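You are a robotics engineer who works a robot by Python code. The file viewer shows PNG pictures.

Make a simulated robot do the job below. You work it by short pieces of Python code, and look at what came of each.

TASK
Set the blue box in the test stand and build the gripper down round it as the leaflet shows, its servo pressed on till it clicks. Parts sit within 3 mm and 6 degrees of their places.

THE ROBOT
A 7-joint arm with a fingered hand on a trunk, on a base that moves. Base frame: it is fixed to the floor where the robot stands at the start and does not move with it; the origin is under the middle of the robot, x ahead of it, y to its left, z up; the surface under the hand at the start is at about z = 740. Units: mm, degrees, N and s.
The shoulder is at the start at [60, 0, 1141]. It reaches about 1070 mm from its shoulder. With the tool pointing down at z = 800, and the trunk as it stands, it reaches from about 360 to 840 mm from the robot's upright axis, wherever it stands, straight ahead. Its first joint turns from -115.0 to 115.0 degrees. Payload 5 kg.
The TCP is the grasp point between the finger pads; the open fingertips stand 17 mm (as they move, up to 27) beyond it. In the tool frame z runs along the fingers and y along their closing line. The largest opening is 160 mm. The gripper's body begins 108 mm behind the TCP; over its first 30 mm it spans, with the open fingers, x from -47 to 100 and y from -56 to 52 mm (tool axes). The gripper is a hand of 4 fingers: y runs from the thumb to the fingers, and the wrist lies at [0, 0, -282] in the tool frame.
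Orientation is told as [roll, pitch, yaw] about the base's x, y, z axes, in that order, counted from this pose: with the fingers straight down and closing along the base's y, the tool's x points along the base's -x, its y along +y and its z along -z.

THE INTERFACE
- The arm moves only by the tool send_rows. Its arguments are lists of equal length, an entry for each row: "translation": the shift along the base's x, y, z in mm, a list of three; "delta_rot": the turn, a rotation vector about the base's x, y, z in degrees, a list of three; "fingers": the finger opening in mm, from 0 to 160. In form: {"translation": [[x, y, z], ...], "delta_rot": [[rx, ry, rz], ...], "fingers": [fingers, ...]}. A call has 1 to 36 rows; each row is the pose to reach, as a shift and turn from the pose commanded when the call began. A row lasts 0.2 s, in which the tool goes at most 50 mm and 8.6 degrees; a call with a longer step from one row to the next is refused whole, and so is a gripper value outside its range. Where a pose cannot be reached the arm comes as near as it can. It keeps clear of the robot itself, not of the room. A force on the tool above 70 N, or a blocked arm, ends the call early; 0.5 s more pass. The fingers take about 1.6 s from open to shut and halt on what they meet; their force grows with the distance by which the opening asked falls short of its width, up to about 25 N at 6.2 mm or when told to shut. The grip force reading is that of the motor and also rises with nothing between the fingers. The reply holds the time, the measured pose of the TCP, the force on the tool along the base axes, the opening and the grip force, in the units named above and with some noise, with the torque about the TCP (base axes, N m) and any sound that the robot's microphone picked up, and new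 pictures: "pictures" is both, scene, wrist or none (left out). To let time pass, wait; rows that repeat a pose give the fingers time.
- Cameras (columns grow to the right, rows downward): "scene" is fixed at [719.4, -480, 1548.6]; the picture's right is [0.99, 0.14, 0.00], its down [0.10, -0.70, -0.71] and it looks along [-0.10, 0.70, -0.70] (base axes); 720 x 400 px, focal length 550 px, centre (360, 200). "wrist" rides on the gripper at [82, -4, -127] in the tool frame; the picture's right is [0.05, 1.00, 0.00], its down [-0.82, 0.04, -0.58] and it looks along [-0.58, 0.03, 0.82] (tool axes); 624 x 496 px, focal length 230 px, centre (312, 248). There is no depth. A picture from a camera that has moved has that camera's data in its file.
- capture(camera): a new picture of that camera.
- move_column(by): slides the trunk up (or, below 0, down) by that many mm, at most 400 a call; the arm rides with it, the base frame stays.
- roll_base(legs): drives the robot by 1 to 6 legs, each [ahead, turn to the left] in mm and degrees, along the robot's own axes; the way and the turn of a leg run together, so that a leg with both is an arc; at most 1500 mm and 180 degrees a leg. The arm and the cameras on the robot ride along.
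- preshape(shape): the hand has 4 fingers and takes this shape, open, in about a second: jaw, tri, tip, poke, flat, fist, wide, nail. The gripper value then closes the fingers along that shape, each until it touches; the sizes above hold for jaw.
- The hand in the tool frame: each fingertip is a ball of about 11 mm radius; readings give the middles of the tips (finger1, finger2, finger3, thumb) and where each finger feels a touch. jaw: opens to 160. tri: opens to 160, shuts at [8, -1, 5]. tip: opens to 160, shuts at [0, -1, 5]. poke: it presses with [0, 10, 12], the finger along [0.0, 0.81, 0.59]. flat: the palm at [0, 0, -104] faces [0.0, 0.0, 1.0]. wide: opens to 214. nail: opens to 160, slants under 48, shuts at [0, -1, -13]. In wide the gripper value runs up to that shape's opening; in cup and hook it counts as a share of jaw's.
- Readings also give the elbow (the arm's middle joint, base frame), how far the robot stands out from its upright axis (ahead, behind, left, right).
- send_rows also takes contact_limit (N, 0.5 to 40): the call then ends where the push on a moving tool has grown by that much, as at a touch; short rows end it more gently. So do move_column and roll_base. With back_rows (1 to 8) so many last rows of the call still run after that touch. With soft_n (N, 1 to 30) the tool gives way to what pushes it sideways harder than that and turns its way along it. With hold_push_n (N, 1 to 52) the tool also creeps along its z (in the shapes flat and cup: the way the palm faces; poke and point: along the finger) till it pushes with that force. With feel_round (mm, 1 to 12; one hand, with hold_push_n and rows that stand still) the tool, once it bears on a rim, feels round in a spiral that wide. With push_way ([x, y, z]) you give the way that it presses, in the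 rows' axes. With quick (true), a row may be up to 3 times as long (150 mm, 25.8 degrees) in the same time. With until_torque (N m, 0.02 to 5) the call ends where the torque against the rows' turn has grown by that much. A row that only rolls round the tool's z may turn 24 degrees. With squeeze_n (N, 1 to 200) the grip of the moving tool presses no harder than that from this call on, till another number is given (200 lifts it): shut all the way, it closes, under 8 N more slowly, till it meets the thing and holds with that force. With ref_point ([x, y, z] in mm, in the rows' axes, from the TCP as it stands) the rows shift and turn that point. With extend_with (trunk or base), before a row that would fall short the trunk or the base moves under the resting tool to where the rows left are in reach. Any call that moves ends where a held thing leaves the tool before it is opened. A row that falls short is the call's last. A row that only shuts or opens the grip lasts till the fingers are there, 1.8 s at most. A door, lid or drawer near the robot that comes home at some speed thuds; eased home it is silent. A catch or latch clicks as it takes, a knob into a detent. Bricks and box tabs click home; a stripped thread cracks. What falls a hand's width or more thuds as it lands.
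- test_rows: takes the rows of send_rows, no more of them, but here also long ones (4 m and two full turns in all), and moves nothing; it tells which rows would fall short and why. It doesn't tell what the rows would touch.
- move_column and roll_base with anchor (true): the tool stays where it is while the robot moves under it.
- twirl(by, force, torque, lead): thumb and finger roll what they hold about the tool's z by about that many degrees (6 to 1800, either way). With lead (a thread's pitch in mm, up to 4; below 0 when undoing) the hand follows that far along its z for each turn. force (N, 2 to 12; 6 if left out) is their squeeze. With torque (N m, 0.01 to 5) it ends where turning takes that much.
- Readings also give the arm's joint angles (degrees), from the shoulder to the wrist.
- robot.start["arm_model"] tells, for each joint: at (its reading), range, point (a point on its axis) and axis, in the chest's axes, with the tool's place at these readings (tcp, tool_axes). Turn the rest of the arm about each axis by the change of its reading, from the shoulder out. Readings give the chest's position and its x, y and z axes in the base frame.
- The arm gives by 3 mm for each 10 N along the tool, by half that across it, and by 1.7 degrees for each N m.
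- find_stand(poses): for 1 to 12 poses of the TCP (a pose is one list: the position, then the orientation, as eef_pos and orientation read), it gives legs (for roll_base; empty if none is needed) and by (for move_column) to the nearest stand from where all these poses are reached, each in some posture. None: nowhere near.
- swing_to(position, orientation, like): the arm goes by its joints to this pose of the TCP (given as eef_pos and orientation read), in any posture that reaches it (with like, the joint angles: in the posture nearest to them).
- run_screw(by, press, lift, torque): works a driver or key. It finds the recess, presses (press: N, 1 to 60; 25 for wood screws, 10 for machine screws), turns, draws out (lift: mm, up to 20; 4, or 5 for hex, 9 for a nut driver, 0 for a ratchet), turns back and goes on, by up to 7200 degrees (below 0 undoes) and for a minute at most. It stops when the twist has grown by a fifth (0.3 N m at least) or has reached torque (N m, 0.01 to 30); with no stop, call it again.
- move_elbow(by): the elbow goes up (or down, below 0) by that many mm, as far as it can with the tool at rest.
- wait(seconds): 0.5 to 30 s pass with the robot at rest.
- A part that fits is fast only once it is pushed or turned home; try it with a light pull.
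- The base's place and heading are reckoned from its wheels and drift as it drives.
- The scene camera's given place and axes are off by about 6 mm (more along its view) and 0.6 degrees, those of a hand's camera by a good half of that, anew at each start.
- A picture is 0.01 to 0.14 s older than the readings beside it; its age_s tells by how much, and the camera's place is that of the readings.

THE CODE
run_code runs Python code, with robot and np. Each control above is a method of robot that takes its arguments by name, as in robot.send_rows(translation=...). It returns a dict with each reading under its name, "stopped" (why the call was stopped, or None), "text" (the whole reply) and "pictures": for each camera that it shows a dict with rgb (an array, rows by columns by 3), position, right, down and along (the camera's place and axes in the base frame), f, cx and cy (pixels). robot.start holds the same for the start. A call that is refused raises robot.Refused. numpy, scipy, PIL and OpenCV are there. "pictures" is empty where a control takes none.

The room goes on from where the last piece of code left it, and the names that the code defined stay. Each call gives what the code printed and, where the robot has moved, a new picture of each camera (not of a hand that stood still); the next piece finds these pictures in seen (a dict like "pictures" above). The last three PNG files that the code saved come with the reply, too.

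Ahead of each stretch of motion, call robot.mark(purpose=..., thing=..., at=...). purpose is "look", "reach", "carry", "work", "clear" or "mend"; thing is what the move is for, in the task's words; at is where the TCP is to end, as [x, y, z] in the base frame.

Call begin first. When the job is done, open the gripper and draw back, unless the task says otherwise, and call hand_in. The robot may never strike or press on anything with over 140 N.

Request:
begin()

```text
The code runs in /workdir/runs/start0.
time_s: 0.0
eef_pos: [514.1, 70.9, 1046.3]
orientation: [0.0, 0.0, 0.0]
contact_force: [-0.3, 1.1, -0.3]
moment: [0.0, -0.01, 0.02]
gripper_width: 160.1
grip_force: 0.1
shape: jaw
fingertips: [[29.3, 90.1, 6.8], [0.2, 90.6, 7.5], [-30.0, 89.4, 7.9], [-0.1, -92.0, 4.1]]
joint angles: [-2.5, 10.9, 7.0, 112.8, -19.6, 66.0, -97.8]
elbow: [173.3, 11.7, 1513.9]
trunk travel left (down, up): [-750.0, 240.0]
robot x, y, heading: [3.4, 1.6, 0.0]
stands out: [571.0, 302.0, 345.0, 345.0]
chest position: [0.1, -0.3, 1140.2]
chest axes: [[1.0, 0.0, 0.0], [0.0, 1.0, -0.0001], [0.0, 0.0001, 1.0]]
at 0 s; pictures: scene, wrist
```

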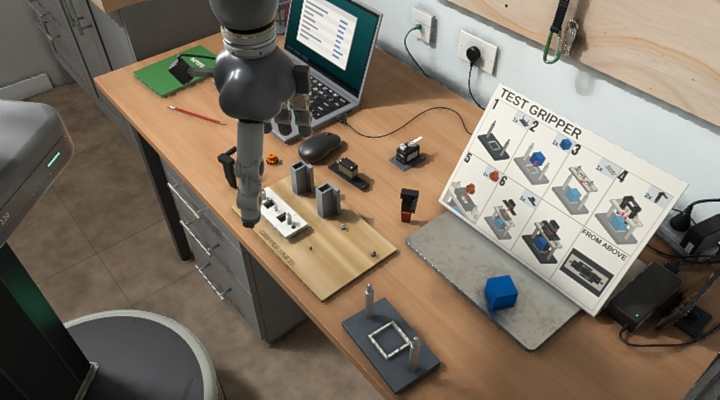

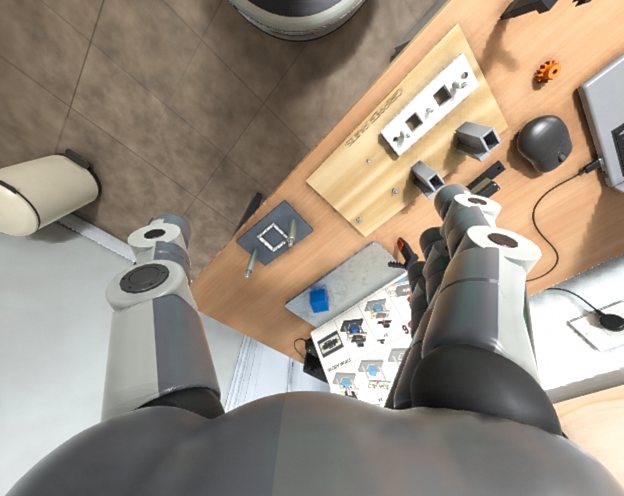

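```python
from PIL import Image
import cv2, os
print(robot.start.keys())
for k,v in robot.start.items():
    if k not in('pictures',): print(k, v)
for c,p in robot.start['pictures'].items():
    print(c,{k:(v if k!='rgb' else v.shape) for k,v in p.items()})
def crop(p,box,s,name):
    im=Image.fromarray(p['rgb'] if isinstance(p,dict) else p).crop(box)
    im=im.resize((int(im.width*s),int(im.height*s)),Image.LANCZOS); im.save(name)
S0=robot.start['pictures']['scene']; W0=robot.start['pictures']['wrist']
crop(S0,(430,70,700,330),5,'a.png')
crop(S0,(200,110,450,320),5,'b.png')
crop(W0,(300,0,624,280),4,'c.png')
```

```text
dict_keys(['stopped', 'text', 'time_s', 'eef_pos', 'orientation', 'contact_force', 'moment', 'gripper_width', 'grip_force', 'shape', 'fingertips', 'joint angles', 'elbow', 'trunk travel left (down, up)', 'robot x, y, heading', 'stands out', 'chest position', 'chest axes', 'pictures', 'arm_model'])
stopped None
text time_s: 0.0
eef_pos: [514.1, 70.9, 1046.3]
orientation: [0.0, 0.0, 0.0]
contact_force: [-0.3, 1.1, -0.3]
moment: [0.0, -0.01, 0.02]
gripper_width: 160.1
grip_force: 0.1
shape: jaw
fingertips: [[29.3, 90.1, 6.8], [0.2, 90.6, 7.5], [-30.0, 89.4, 7.9], [-0.1, -92.0, 4.1]]
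joint angles: [-2.5, 10.9, 7.0, 112.8, -19.6, 66.0, -97.8]
elbow: [173.3, 11.7, 1513.9]
trunk travel left (down, up): [-750.0, 240.0]
robot x, y, heading: [3.4, 1.6, 0.0]
stands out: [571.0, 302.0, 345.0, 345.0]
chest position: [0.1, -0.3, 1140.2]
chest axes: [[1.0, 0.0, 0.0], [0.0, 1.0, -0.0001], [0.0, 0.0001, 1.0]]
time_s 0.0
eef_pos [514.1, 70.9, 1046.3]
orientation [0.0, 0.0, 0.0]
contact_force [-0.3, 1.1, -0.3]
moment [0.0, -0.01, 0.02]
gripper_width 160.1
grip_force 0.1
shape jaw
fingertips [[29.3, 90.1, 6.8], [0.2, 90.6, 7.5], [-30.0, 89.4, 7.9], [-0.1, -92.0, 4.1]]
joint angles [-2.5, 10.9, 7.0, 112.8, -19.6, 66.0, -97.8]
elbow [173.3, 11.7, 1513.9]
trunk travel left (down, up) [-750.0, 240.0]
robot x, y, heading [3.4, 1.6, 0.0]
stands out [571.0, 302.0, 345.0, 345.0]
chest position [0.1, -0.3, 1140.2]
chest axes [[1.0, 0.0, 0.0], [0.0, 1.0, -0.0001], [0.0, 0.0001, 1.0]]
arm_model {'at': [-2.51, 10.94, 6.99, 112.84, -19.6, 66.04, -97.75], 'range': [[-112.0, 112.0], [-18.0, 155.0], [-147.0, 147.0], [2.0, 147.0], [-164.0, 164.0], [-164.0, 164.0], [-172.0, 172.0]], 'point': [[60.0, -0.1, -99.9], [60.0, -0.1, 0.1], [81.9, 0.9, 114.0], [171.5, 9.6, 372.5], [296.3, 31.1, 335.6], [515.2, 70.7, 187.3], [515.2, 70.7, 117.3]], 'axis': [[0.0, 0.0001, -1.0], [-0.0437, 0.999, 0.0001], [0.1895, 0.0082, 0.9819], [-0.1628, 0.9864, 0.0232], [0.8188, 0.1482, -0.5546], [0.1168, 0.858, -0.5002], [0.0001, 0.0, -1.0]], 'slides': [False, False, False, False, False, False, False], 'tcp': [515.2, 70.7, -94.4], 'tool_axes': [[-1.0, -0.0001, -0.0001], [-0.0001, 1.0, 0.0], [0.0001, 0.0, -1.0]]}
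scene {'position': array([ 719.4, -480. , 1548.6]), 'right': array([0.9896, 0.1436, 0.    ]), 'down': array([ 0.1012, -0.6975, -0.7094]), 'along': array([-0.1019,  0.702 , -0.7048]), 'f': 549.5, 'cx': 360.0, 'cy': 200.0, 'age_s': 0.08, 'rgb': (400, 720, 3)}
wrist {'position': array([ 433.3,   66.1, 1173.7]), 'right': array([-5.140e-02,  9.987e-01, -2.000e-04]), 'down': array([0.8154, 0.042 , 0.5774]), 'along': array([ 0.5766,  0.0296, -0.8165]), 'f': 230.0, 'cx': 312.0, 'cy': 248.0, 'age_s': 0.044, 'rgb': (496, 624, 3)}
at 0 s; pictures: a.png, b.png, c.png
```

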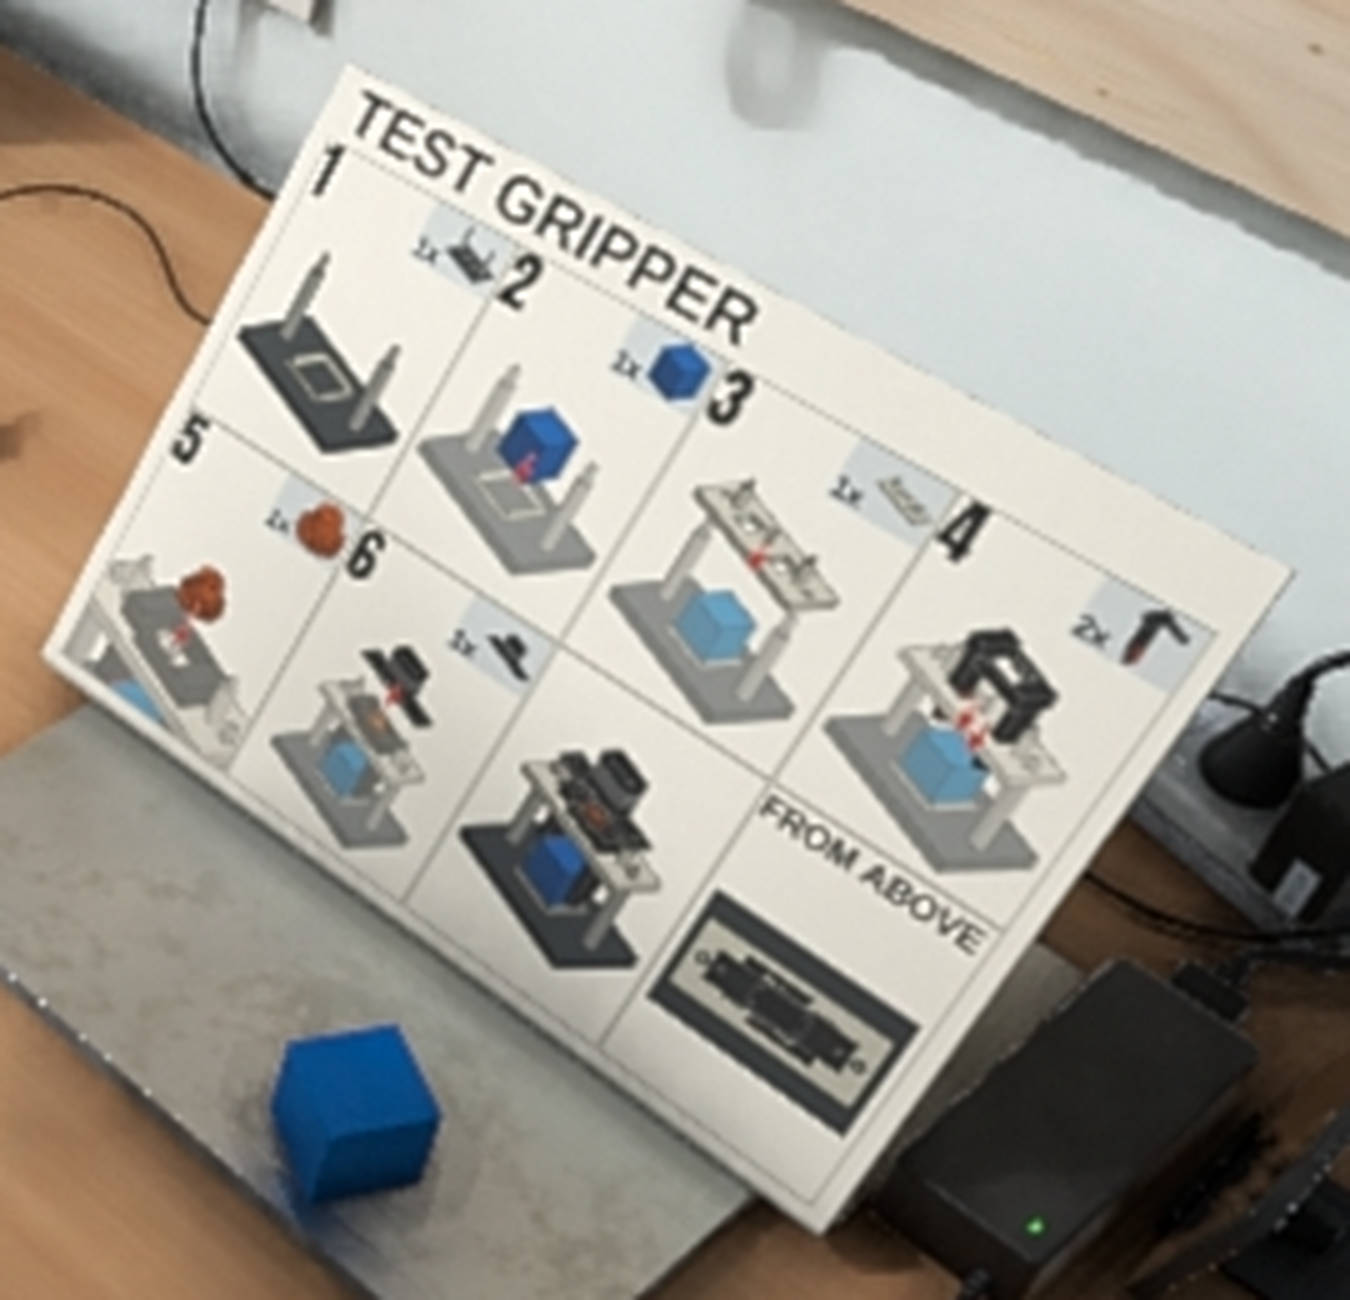

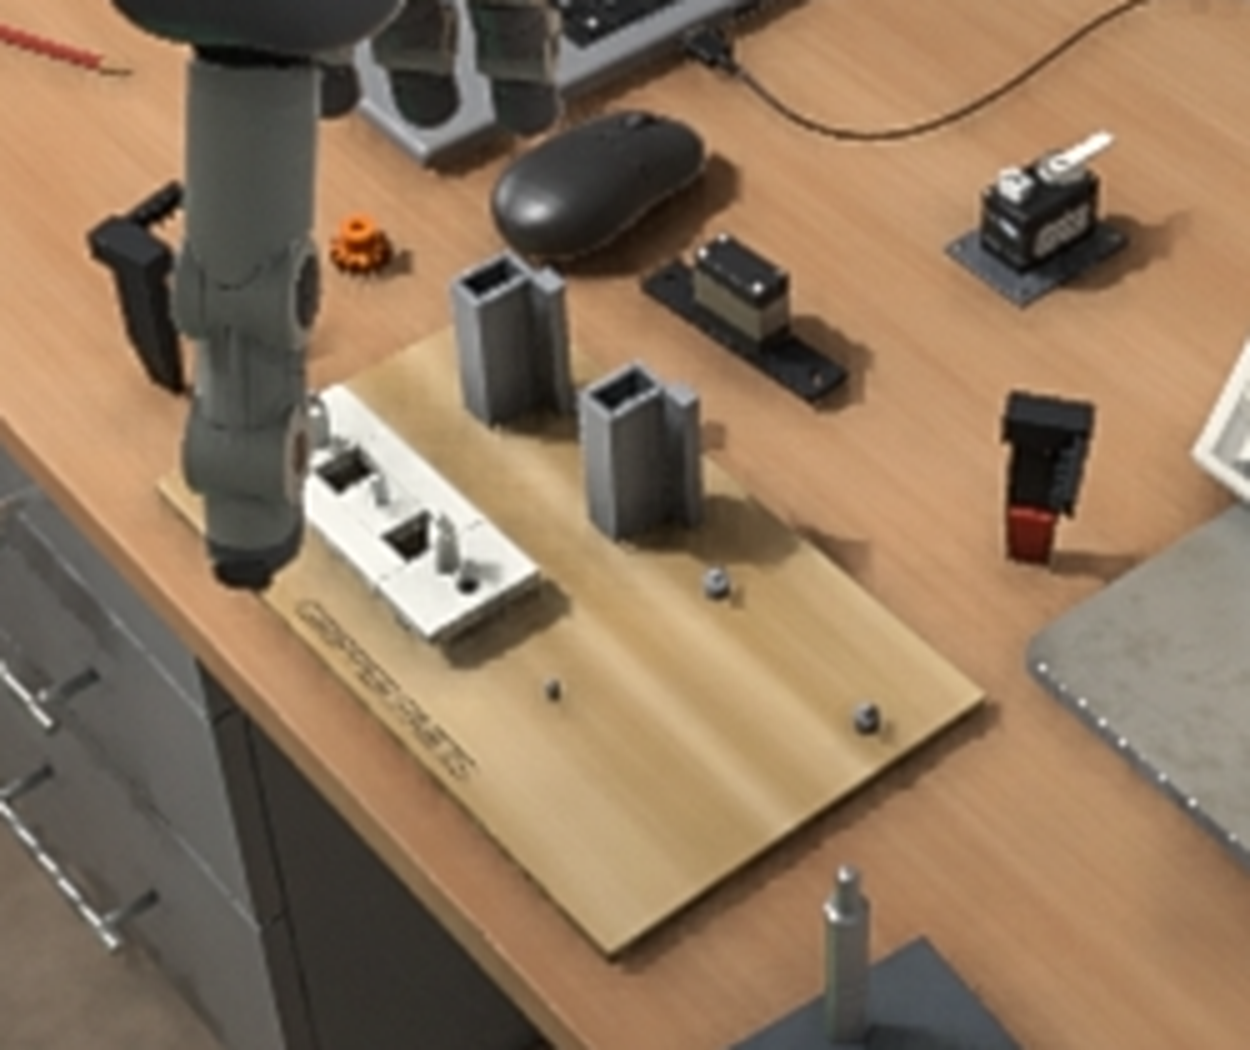

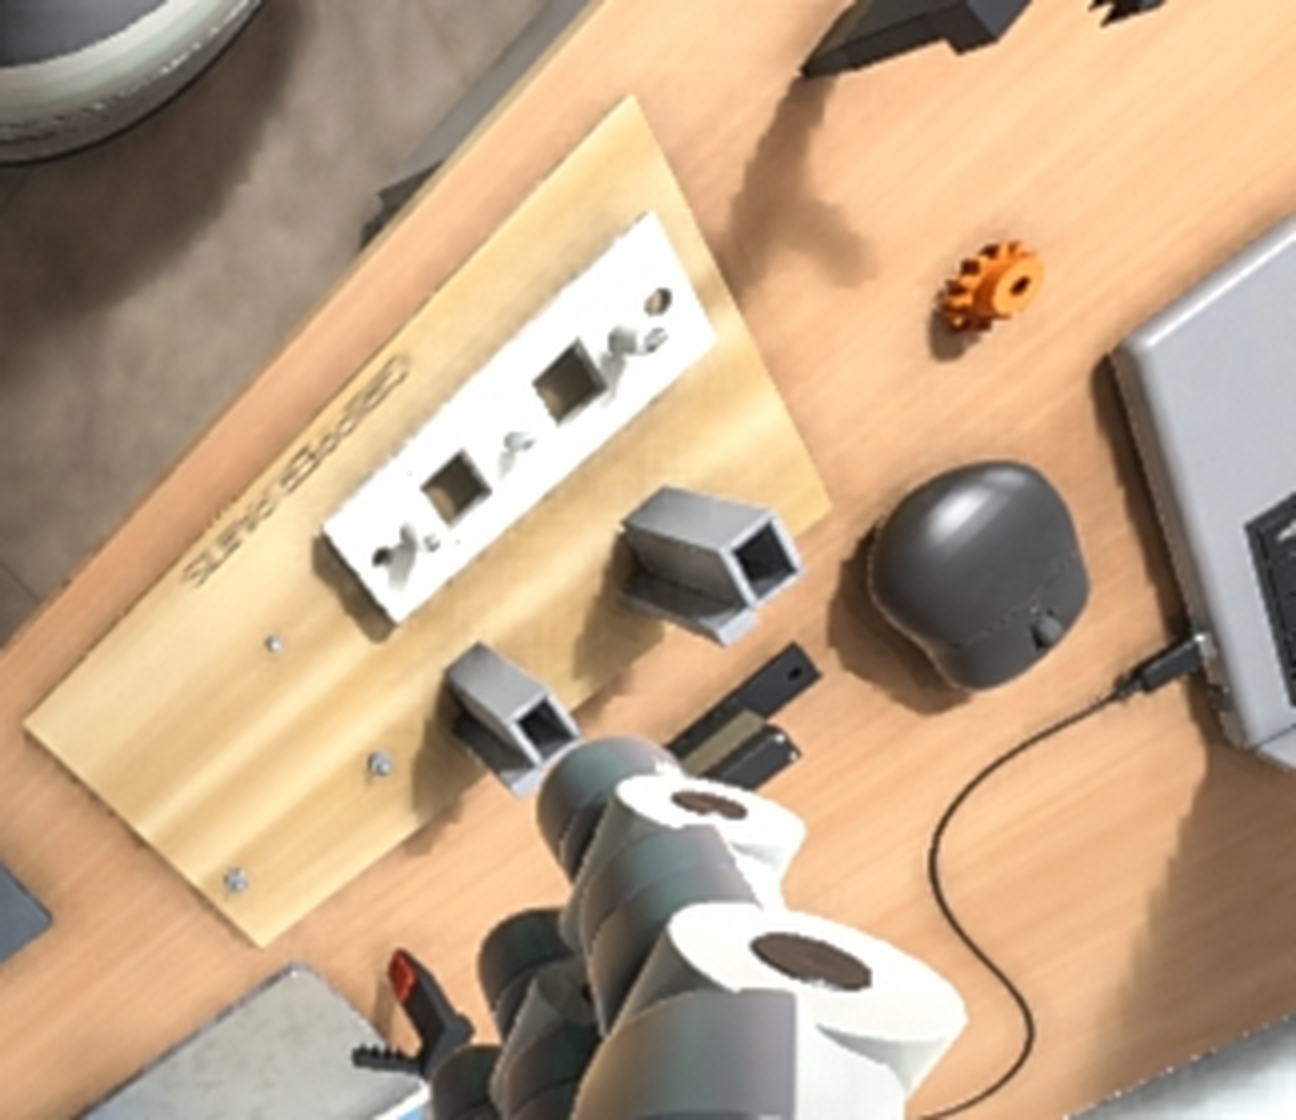

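```python
def avg(cam,n=8):
    ps=[robot.capture(camera=cam) for i in range(n)]
    ps=[p['pictures'][cam] for p in ps]
    q=dict(ps[-1]); q['rgb']=np.clip(np.mean([p['rgb'].astype(float) for p in ps],0),0,255).astype(np.uint8)
    q['stack']=[p['rgb'] for p in ps]
    return q
S1=avg('scene',12); W1=avg('wrist',12)
print(np.std([s.astype(float) for s in S1['stack']],0).mean(), np.std([s.astype(float) for s in W1['stack']],0).mean())
# rectify leaflet
src=np.float32([[430+349/5,70+66/5],[430+1293/5,70+572/5],[430+822/5,70+1232/5],[430+45/5,70+655/5]])
dst=np.float32([[0,0],[1600,0],[1600,1100],[0,1100]])
H=cv2.getPerspectiveTransform(src-0.5,dst)
im=cv2.warpPerspective(S1['rgb'],H,(1600,1100),flags=cv2.INTER_LANCZOS4)
Image.fromarray(im).save('a.png')
crop(S1,(330,230,560,400),6,'b.png')
crop(W1,(220,180,430,410),6,'c.png')
```

```text
0.7224209758425791 6.415104028422421
at 0 s; pictures: a.png, b.png, c.png
```

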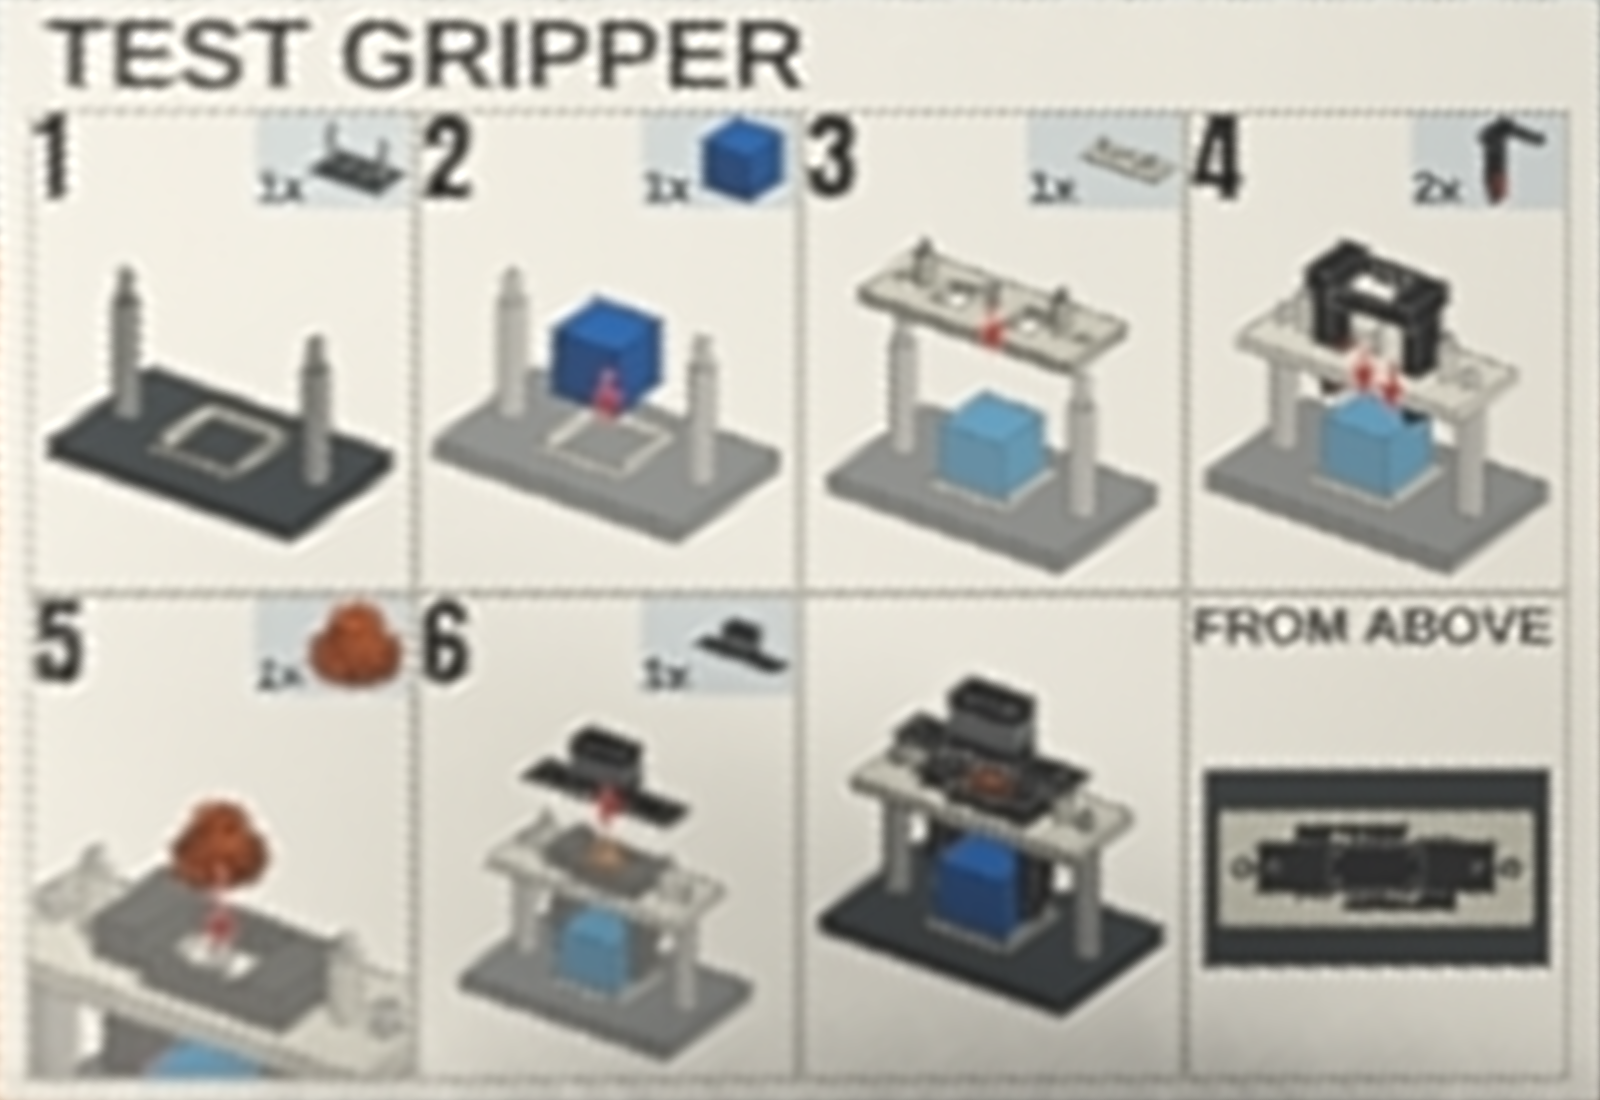

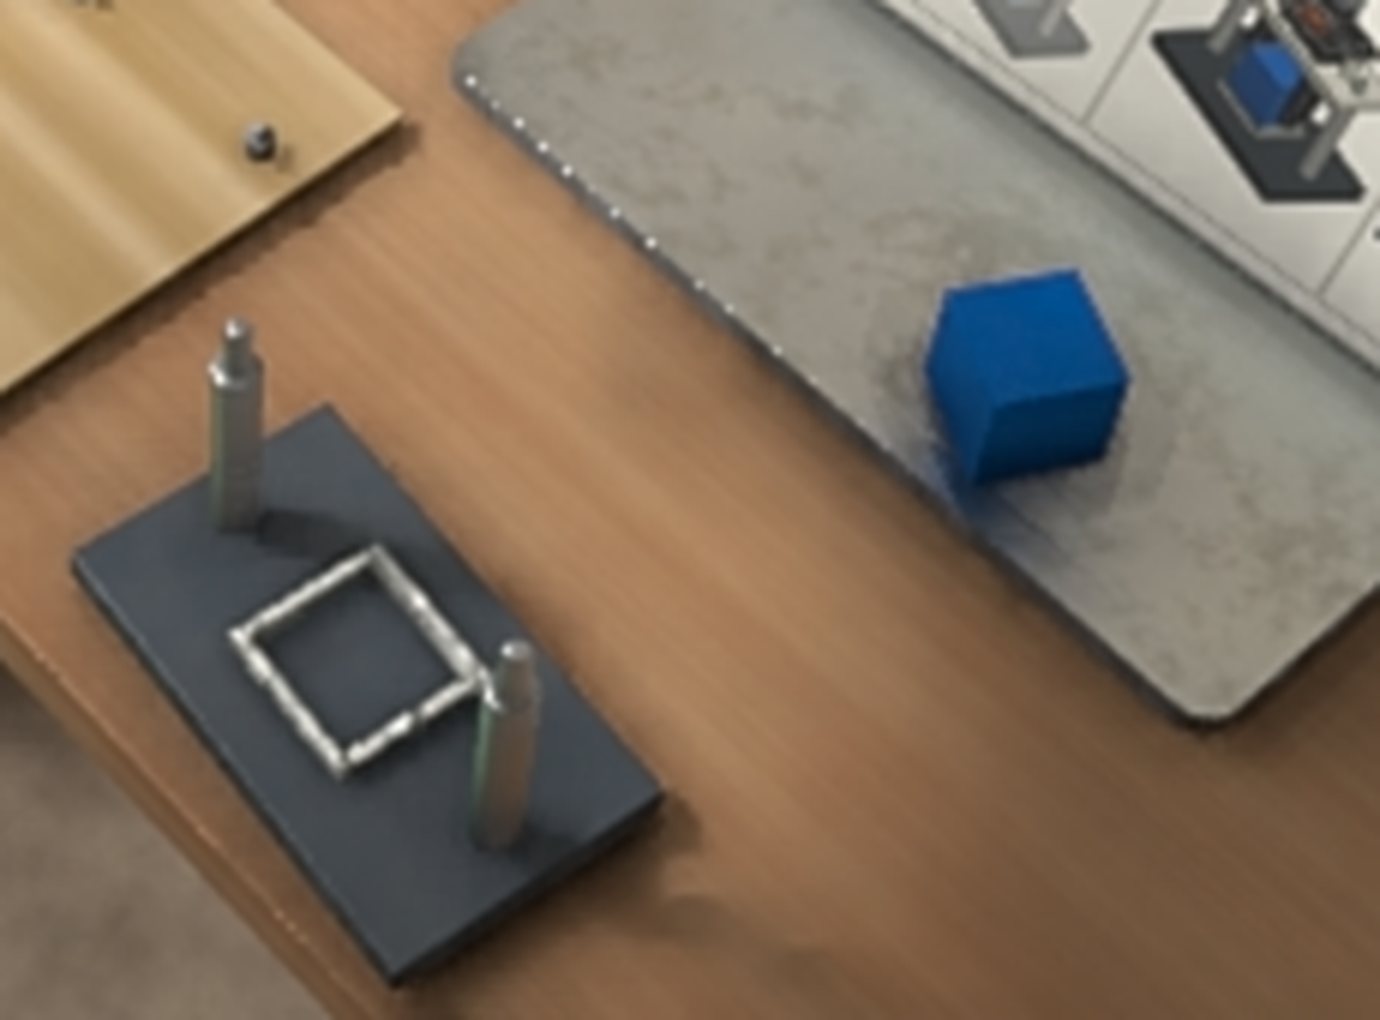

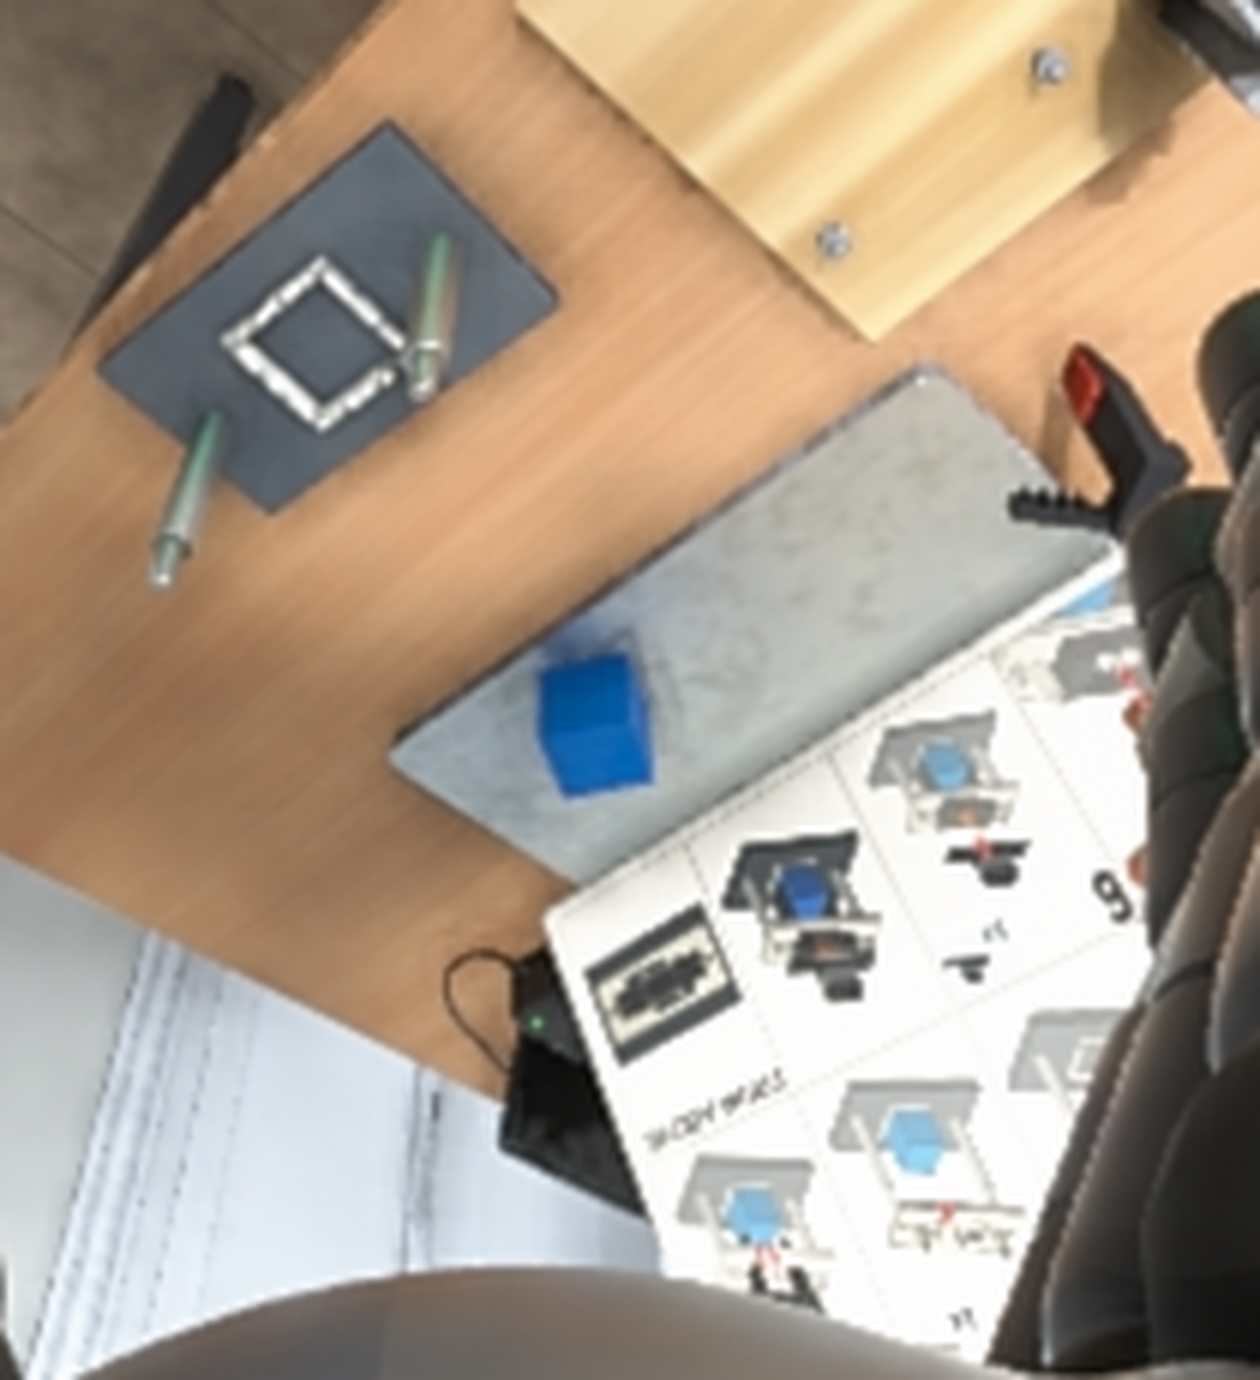

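```python
from scipy.spatial.transform import Rotation as Rot
from scipy.optimize import least_squares
np.set_printoptions(precision=2,suppress=True,linewidth=150)
def ray(p,uv):
    d=np.array(p['along'])+np.array(p['right'])*(uv[0]-p['cx'])/p['f']+np.array(p['down'])*(uv[1]-p['cy'])/p['f']
    return np.array(p['position'],float),d/np.linalg.norm(d)
def onz(p,uv,z):
    o,d=ray(p,uv); return o+d*(z-o[2])/d[2]
def proj(p,X):
    X=np.asarray(X,float)-p['position']
    z=X@p['along']
    return np.stack([p['cx']+p['f']*(X@p['right'])/z,p['cy']+p['f']*(X@p['down'])/z],-1)
def tri(obs):
    A=np.zeros((3,3));b=np.zeros(3)
    for p,uv in obs:
        o,d=ray(p,uv);M=np.eye(3)-np.outer(d,d);A+=M;b+=M@o
    X=np.linalg.solve(A,b)
    return X,[proj(p,X)-uv for p,uv in obs]
def cs(box,s): return lambda x,y:(box[0]+x/s,box[1]+y/s)
sb=cs((330,230),6); wc=cs((220,180),6); sp=cs((200,110),5); wp=cs((300,0),4)
pairs={
'stand c1':(sb(75,557),wc(389,122)),
'stand c2':(sb(328,404),wc(559,298)),
'stand c3':(sb(662,793),wc(272,514)),
'stand c4':(sb(394,972),wc(99,372)),
'post1 top':(sb(237,325),wc(423,392)),
'post2 top':(sb(516,650),wc(161,580)),
'frame1':(sb(232,634),wc(322,257)),
'frame4':(sb(341,772),wc(222,342)),
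'board c':(sb(402,118),wc(876,343)),
'board c2':(sp(612,950),wp(25,722)),
'board c3':(sp(158,484),wp(632,95)),
'pinA':(sb(260,135),wc(833,243)),
'box tl':(sb(947,292),wc(632,730)),
'box tr':(sb(1077,271),wc(654,783)),
'box br':(sb(1129,380),wc(565,798)),
'box bl':(sb(993,404),wc(541,741)),
'gear top':(sp(360,228),wp(1020,286)),
'plate c1':(sp(430,636),wp(322,528)),
'plate c2':(sp(540,572),wp(396,624)),
'plate c3':(sp(338,384),wp(716,342)),
'holder1':(sp(492,276),wp(764,560)),
'holder2':(sp(620,390),wp(545,728)),
'jawA tip':(sp(1030,562),wp(400,950)),
'jawB tip':(sp(180,390),wp(808,72)),
}
for k,(a,b) in pairs.items():
    X,r=tri([(S1,a),(W1,b)]); print(k,X,r)
```

```text
stand c1 [618.37  21.33 751.42] [array([ 0.85, -0.56]), array([-0.49, -0.77])]
stand c2 [681.97  80.91 753.15] [array([ 0.28, -0.26]), array([-0.18, -0.28])]
stand c3 [784.41 -27.8  753.29] [array([ 1.19, -1.13]), array([-0.67, -0.89])]
stand c4 [719.87 -87.   752.85] [array([ 1.7 , -1.25]), array([-0.91, -1.19])]
post1 top [660.54  39.28 844.15] [array([ 0.84, -0.77]), array([-0.62, -0.86])]
post2 top [740.21 -45.45 841.8 ] [array([ 0.93, -0.86]), array([-0.59, -0.77])]
frame1 [665.53  -1.43 759.22] [array([ 0.77, -0.57]), array([-0.45, -0.65])]
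frame4 [700.03 -38.5  760.82] [array([ 1.2 , -0.91]), array([-0.68, -0.93])]
board c [693.75 194.78 752.25] [array([ 0.87, -1.12]), array([-0.8 , -0.98])]
board c2 [576.41  61.61 751.86] [array([ 0.98, -0.62]), array([-0.58, -0.97])]
board c3 [355.31 251.01 760.06] [array([ 1.54, -0.51]), array([-0.43, -2.99])]
pinA [650.43 171.39 761.97] [array([ 0.31, -0.33]), array([-0.25, -0.36])]
box tl [854.69 117.9  794.48] [array([ 0.97, -1.51]), array([-0.82, -1.03])]
box tr [891.34 131.33 791.76] [array([ 0.48, -0.8 ]), array([-0.41, -0.53])]
box br [903.86  94.94 791.23] [array([ 0.42, -0.66]), array([-0.32, -0.44])]
box bl [866.79  82.25 791.75] [array([ 0.86, -1.26]), array([-0.65, -0.85])]
gear top [400.46 395.08 778.93] [array([ 0.23, -0.25]), array([-0.37, -0.44])]
plate c1 [485.87 175.11 774.31] [array([ 0.86, -0.52]), array([-0.55, -1.13])]
plate c2 [519.74 213.35 774.38] [array([ 0.84, -0.7 ]), array([-0.69, -1.09])]
plate c3 [419.8  294.87 783.81] [array([ 1.  , -0.74]), array([-0.85, -1.68])]
holder1 [481.42 313.03 832.1 ] [array([ 0.06, -0.08]), array([-0.11, -0.14])]
holder2 [543.27 260.98 828.25] [array([ 0.33, -0.42]), array([-0.46, -0.53])]
jawA tip [702.85 278.66 736.6 ] [array([-0.04,  0.04]), array([0.04, 0.  ])]
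jawB tip [347.56 304.76 760.89] [array([ 1.38, -0.58]), array([-0.47, -2.78])]
at 0 s; pictures: none, as the robot has not moved
```

```python
def zoom(p,c,half,s,grid=False):
    rgb=p['rgb'] if isinstance(p,dict) else p
    x0=int(round(c[0]-half));y0=int(round(c[1]-half))
    im=Image.fromarray(rgb).crop((x0,y0,x0+2*half,y0+2*half)).resize((2*half*s,2*half*s),Image.BICUBIC)
    return im,(x0,y0)
def gam(p,g=0.6):
    q=dict(p); q['rgb']=(255*(p['rgb']/255.)**g).astype(np.uint8); return q
def sheet(ims,cols,name):
    w,h=ims[0].size; rows=(len(ims)+cols-1)//cols
    o=Image.new('RGB',(w*cols,h*rows))
    for i,m in enumerate(ims): o.paste(m,((i%cols)*w,(i//cols)*h))
    o.save(name)
g=gam(S1)
sheet([zoom(g,c,28,12)[0] for c in [(409,205),(230,168),(349,174),(280,215)]],2,'a.png')
# leaflet corners
for nm,a,b in [('leaf bl',(430+45/5,70+655/5),wc(1120,548)),('leaf br',(430+822/5,70+1232/5),wc(545,915)),('tray c1',sb(455,62),wc(925,368)),('tray c2',sb(1205,722),wc(392,752))]:
    print(nm,tri([(S1,a),(W1,b)]))
for nm,a in [('edge1',(345,325+25)),('edge',sb(0,612)),('edge',sb(395,1015)),('edge',sp(0,420)),('edge',sp(610,1045))]: print(nm,onz(S1,a,742))
for yaw in (19.4,-70.6):
    r=robot.test_rows(translation=[[879-514,106-71,850-1046],[879-514,106-71,775-1046]],delta_rot=[[0,0,yaw]]*2,fingers=[80,80]); print(r['text'])
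r=robot.find_stand(poses=[[879,106,775,0,0,19.4],[700,-3,775,0,0,-46.7],[700,-3,900,0,0,-46.7],[347,305,810,0,0,0],[400,395,760,0,0,0]]); print(r['text'])
```

```text
leaf bl (array([762.29, 296.4 , 785.54]), [array([-0.57,  1.09]), array([0.83, 0.77])])
leaf br (array([1037.32,   92.6 ,  755.67]), [array([ 0.48, -0.82]), array([-0.33, -0.46])])
tray c1 (array([706.66, 217.51, 751.61]), [array([-0.13,  0.16]), array([0.13, 0.11])])
tray c2 (array([928.63,  17.02, 747.87]), [array([ 0.7 , -0.91]), array([-0.41, -0.56])])
edge1 [628.47 -24.22 742.  ]
edge [598.1    5.33 742.  ]
edge [718.82 -95.49 742.  ]
edge [266.78 292.75 742.  ]
edge [579.94  28.35 742.  ]
would fall short: row 1, 2 (row 1: the arm is stretched; short by 48.0 mm and 2.0 degrees; no clear posture reaches the last pose from here; it does with the base 200.0 mm ahead and 0.0 to the left; it does with the tool turned by [10.0, -28.0, 0.0] degrees about the base axes; with extend_with the robot looks for a place from which the rows are in reach)
fingertips at the last pose, as now bent (base frame): [[822.0, 181.0, 769.0], [850.0, 191.0, 769.0], [879.0, 201.0, 769.0], [911.0, 19.0, 772.0]]
would fall short: row 1, 2 (row 1: the arm is stretched; short by 48.0 mm and 8.0 degrees; no clear posture reaches the last pose from here; it does with the base 200.0 mm ahead and 0.0 to the left; it does with the tool turned by [10.0, -28.0, 0.0] degrees about the base axes; with extend_with the robot looks for a place from which the rows are in reach)
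fingertips at the last pose, as now bent (base frame): [[955.0, 164.0, 769.0], [965.0, 136.0, 769.0], [975.0, 107.0, 769.0], [793.0, 75.0, 772.0]]
legs: [[225.0, 0.0]]
by: 0.0
at 0 s; pictures: scene, wrist, a.png
```

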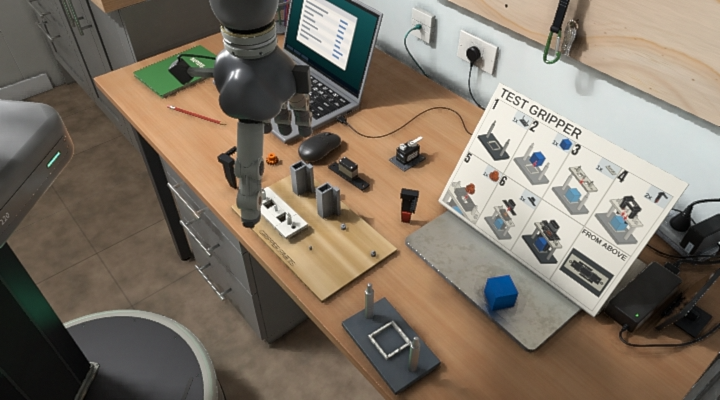

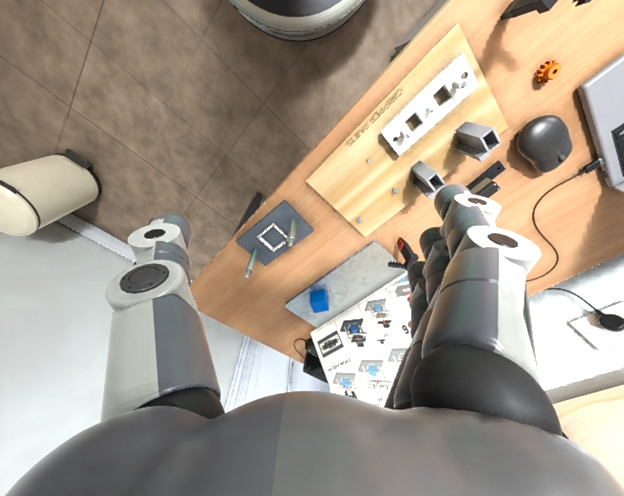

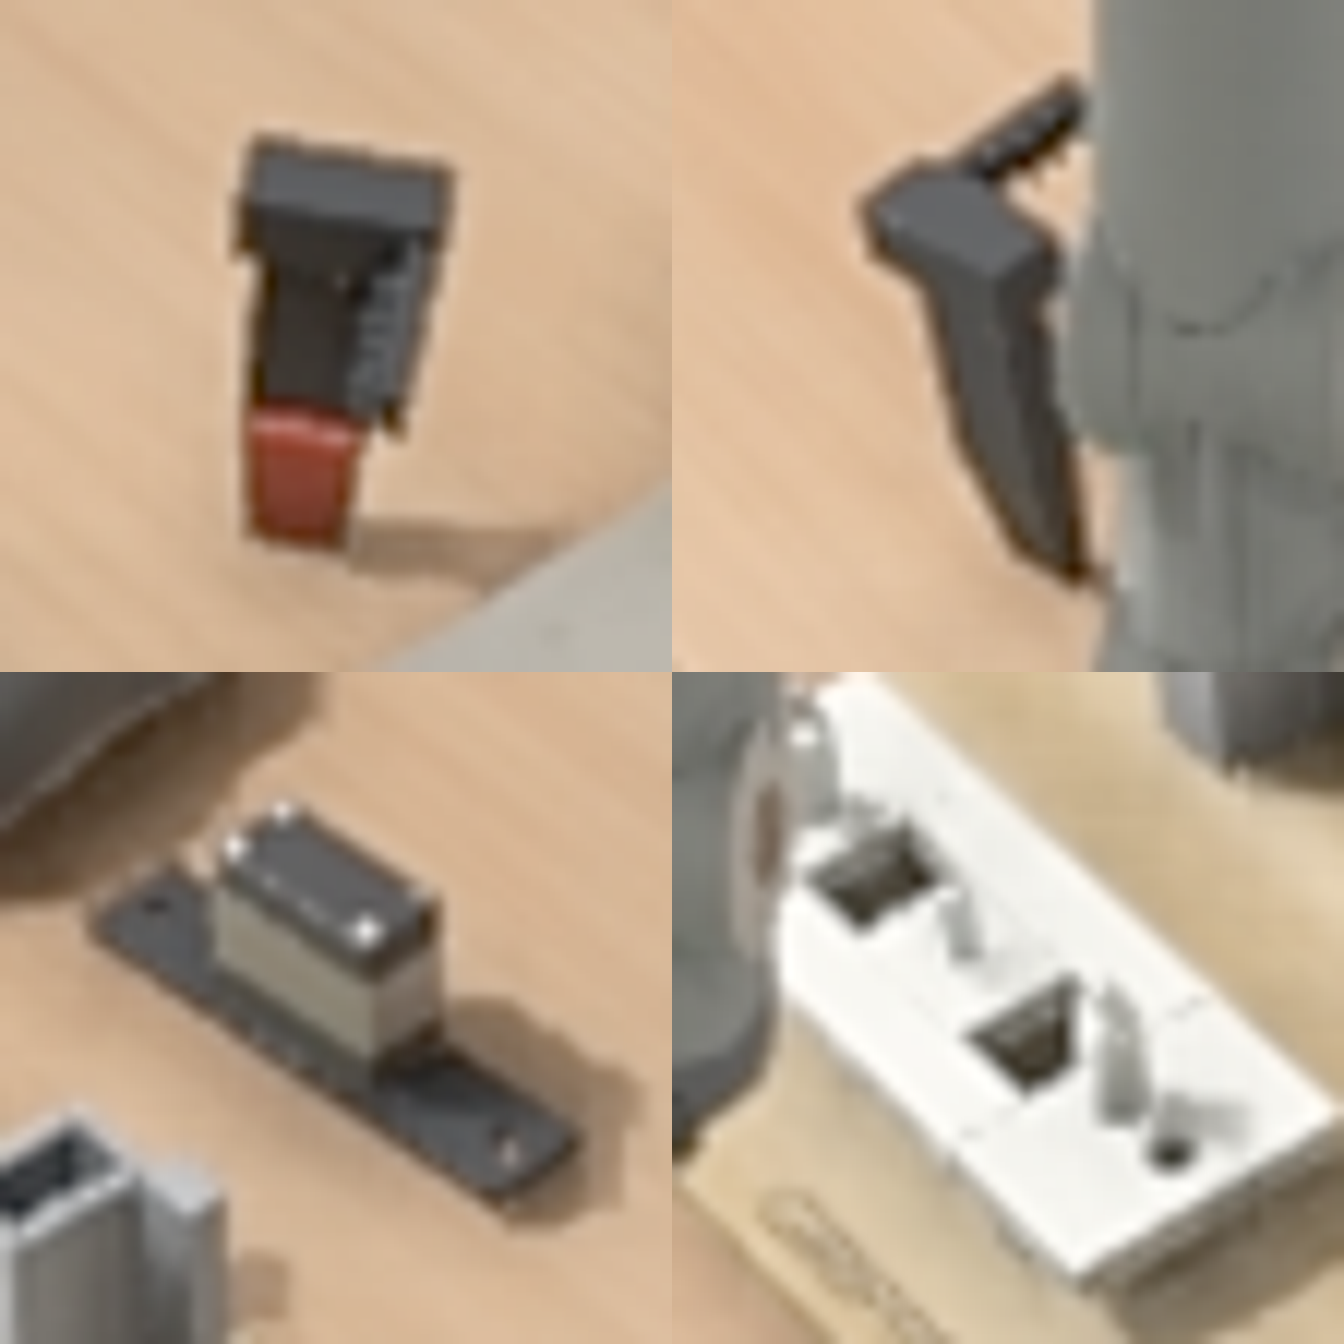

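```python
crop(gam(S1),(40,200,340,400),4,'a.png')
crop(gam(W1),(200,0,480,120),4,'b.png')
rimS=[(66,320),(100,310),(140,313),(175,326),(200,347),(215,375),(219,398)]
rimW=[(230,5),(250,26),(275,38),(300,41),(330,33),(350,19),(365,0)]
for h in (150,200,250,300,350,400):
    print(h,[round(float(np.hypot(*onz(S1,u,h)[:2]))) for u in rimS],[round(float(np.hypot(*onz(W1,u,h)[:2]))) for u in rimW])
# leaflet rectangle
def f(x):
    R=Rot.from_euler('zx',[0,0]).as_matrix()
    bl=np.array([x[0],x[1],750.]); u=np.array([np.cos(x[2]),np.sin(x[2]),0]); n=np.array([-u[1],u[0],0])
    v=n*np.sin(x[3])+np.array([0,0,1])*np.cos(x[3])
    P=[bl+v*x[5],bl+v*x[5]+u*x[4],bl+u*x[4],bl]
    return (proj(S1,P)-src).ravel()
o=least_squares(f,[760,330,-0.7,0.4,350,250]); print(o.x,np.degrees(o.x[2:4]),o.fun)
```

```text
150 [397, 386, 350, 321, 302, 289, 282] [314, 320, 318, 315, 313, 310, 303]
200 [353, 345, 317, 298, 291, 289, 289] [313, 322, 323, 321, 319, 315, 305]
250 [309, 305, 285, 279, 283, 292, 298] [313, 325, 327, 327, 324, 319, 308]
300 [265, 265, 256, 263, 279, 298, 310] [314, 328, 332, 333, 330, 324, 312]
350 [221, 228, 231, 252, 280, 307, 323] [316, 331, 338, 339, 336, 329, 316]
400 [179, 192, 210, 246, 284, 318, 338] [319, 335, 343, 345, 342, 334, 321]
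[765.18 335.78  -0.72   0.52 364.43 262.75] [-41.36  29.95] [ 0.07 -0.09 -0.09  0.05  0.09 -0.01 -0.07  0.05]
at 0 s; pictures: a.png, b.png
```

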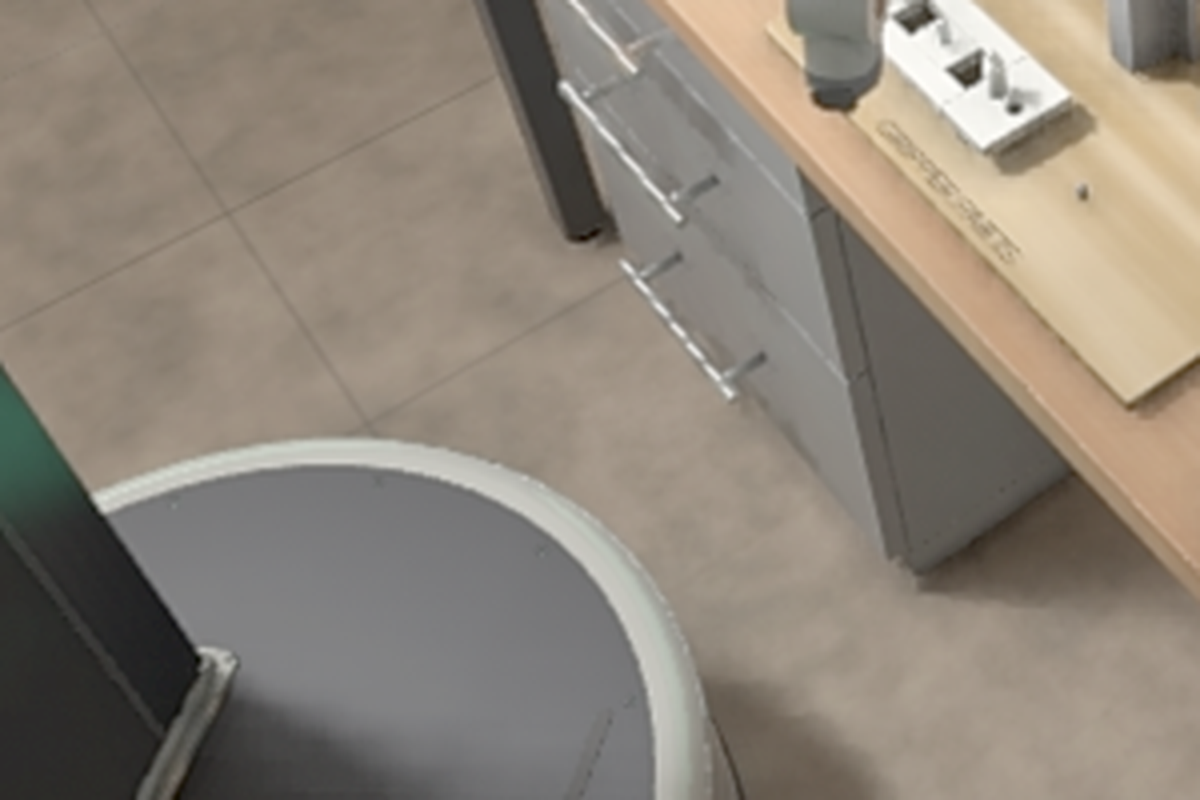

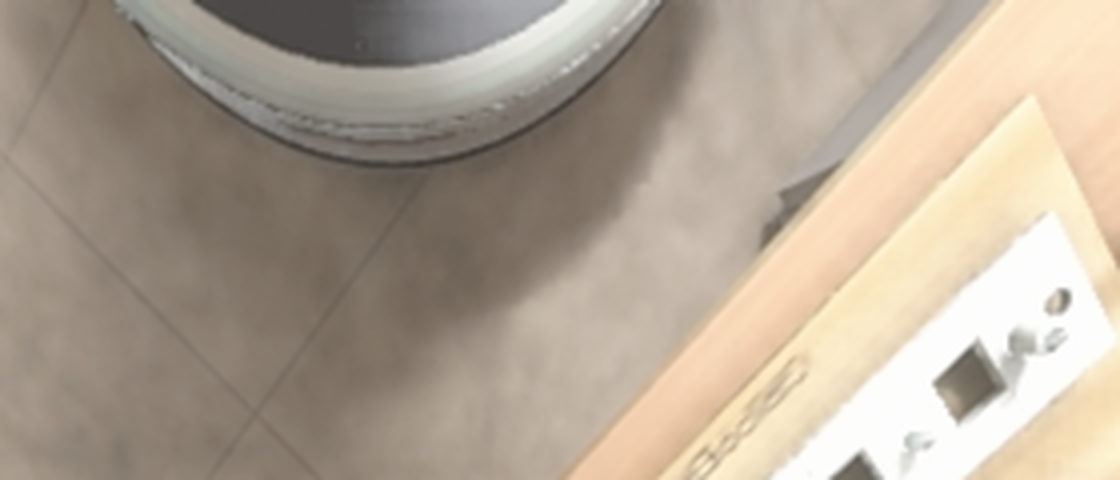

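```python
n=np.array([0.651,0.759])
for z in (0,20,40):
    X=onz(S1,(40+890/4,200+555/4),z); print('corner',z,X,X[:2]@n)
for z in (150,200,250,300):
    X=onz(S1,(40+732/4,200+398/4),z); Y=onz(S1,(40+765/4,200+357/4),z); print('handle end',z,X,X[:2]@n,Y,Y[:2]@n)
print(tri([(S1,(40+820/4,200+215/4)),(W1,(200+780/4,190/4))]))
print(onz(W1,(200+760/4,245/4),10))
```

```text
corner 0 [278.02 396.68   0.  ] 482.070981498655
corner 20 [283.72 385.36  20.  ] 477.1883574317732
corner 40 [289.42 374.04  40.  ] 472.3057333648914
handle end 150 [165.   426.21 150.  ] 430.90707428135613 [178.17 466.7  150.  ] 470.21648392304667
handle end 200 [184.82 393.81 200.  ] 419.22047073919407 [197.52 432.86 200.  ] 457.1245675808814
handle end 250 [204.64 361.42 250.  ] 407.5338671970322 [216.87 399.01 250.  ] 444.0326512387162
handle end 300 [224.46 329.02 300.  ] 395.8472636548701 [236.22 365.17 300.  ] 430.9407348965509
(array([378.05, 201.86, 672.24]), [array([-1.54,  0.44]), array([0.49, 2.27])])
[340.14 368.65  10.  ]
at 0 s; pictures: none, as the robot has not moved
```

```python
robot.mark(purpose="reach",thing="blue box",at=[879,106,778])
r=robot.roll_base(legs=[[100,0]]); print(r['text'])
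r=robot.preshape(shape='tri'); print(r['text'])
VIEWS={}
def snap(name,n=8,scene=True):
    rs=[robot.capture(camera='wrist') for i in range(n)]
    ps=[r['pictures']['wrist'] for r in rs]
    q=dict(ps[-1]); q['rgb']=np.clip(np.mean([p['rgb'].astype(float) for p in ps],0)+0.5,0,255).astype(np.uint8)
    for k in('position','right','down','along'): q[k]=np.mean([p[k] for p in ps],0)
    q['r']={k:v for k,v in rs[-1].items() if k!='pictures'}
    q['posstd']=np.std([p['position'] for p in ps],0)
    if scene: q['S']=avg('scene',3)
    VIEWS[name]=q
    return q
W2=snap('W2'); print(W2['r'],W2['posstd'],W2['position'])
crop(W2,(0,0,624,496),2.4,'a.png')
```

```text
time_s: 1.0
eef_pos: [620.4, 70.4, 1045.0]
orientation: [0.0, 0.4, -0.1]
contact_force: [1.6, 0.2, 0.1]
moment: [-0.02, 0.11, -0.01]
gripper_width: 160.1
grip_force: 0.1
shape: jaw
fingertips: [[29.3, 90.1, 6.8], [0.2, 90.6, 7.5], [-30.0, 89.4, 7.9], [-0.1, -92.0, 4.1]]
joint angles: [-2.5, 11.1, 7.0, 112.7, -19.7, 66.2, -97.8]
elbow: [272.5, 10.6, 1515.3]
trunk travel left (down, up): [-750.0, 240.0]
robot x, y, heading: [102.8, 2.0, -0.1]
stands out: [575.0, 302.0, 345.0, 345.0]
chest position: [104.1, -0.5, 1142.2]
chest axes: [[1.0, 0.0001, -0.0027], [-0.0001, 1.0, -0.0001], [0.0027, 0.0001, 1.0]]
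time_s: 1.9
eef_pos: [615.1, 70.0, 1047.0]
orientation: [0.0, 0.0, 0.0]
contact_force: [-0.6, 0.9, -0.6]
moment: [-0.01, -0.05, -0.02]
gripper_width: 160.1
grip_force: 0.1
shape: tri
fingertips: [[29.3, 90.1, 6.8], [0.2, 90.6, 7.5], [-30.3, 123.6, -13.6], [0.4, -93.7, 4.6]]
joint angles: [-2.5, 10.9, 7.0, 112.8, -19.6, 66.0, -97.8]
elbow: [270.9, 6.8, 1511.0]
trunk travel left (down, up): [-750.0, 240.0]
robot x, y, heading: [102.9, 2.0, -0.1]
stands out: [571.0, 302.0, 345.0, 345.0]
chest position: [101.5, -0.2, 1141.0]
chest axes: [[1.0, 0.0001, 0.0002], [-0.0001, 1.0, -0.0001], [-0.0002, 0.0001, 1.0]]
{'stopped': None, 'text': 'taken', 'taken': ''} [0. 0. 0.] [ 535.8   66.4 1172.8]
at 2 s; pictures: scene, wrist, a.png
```

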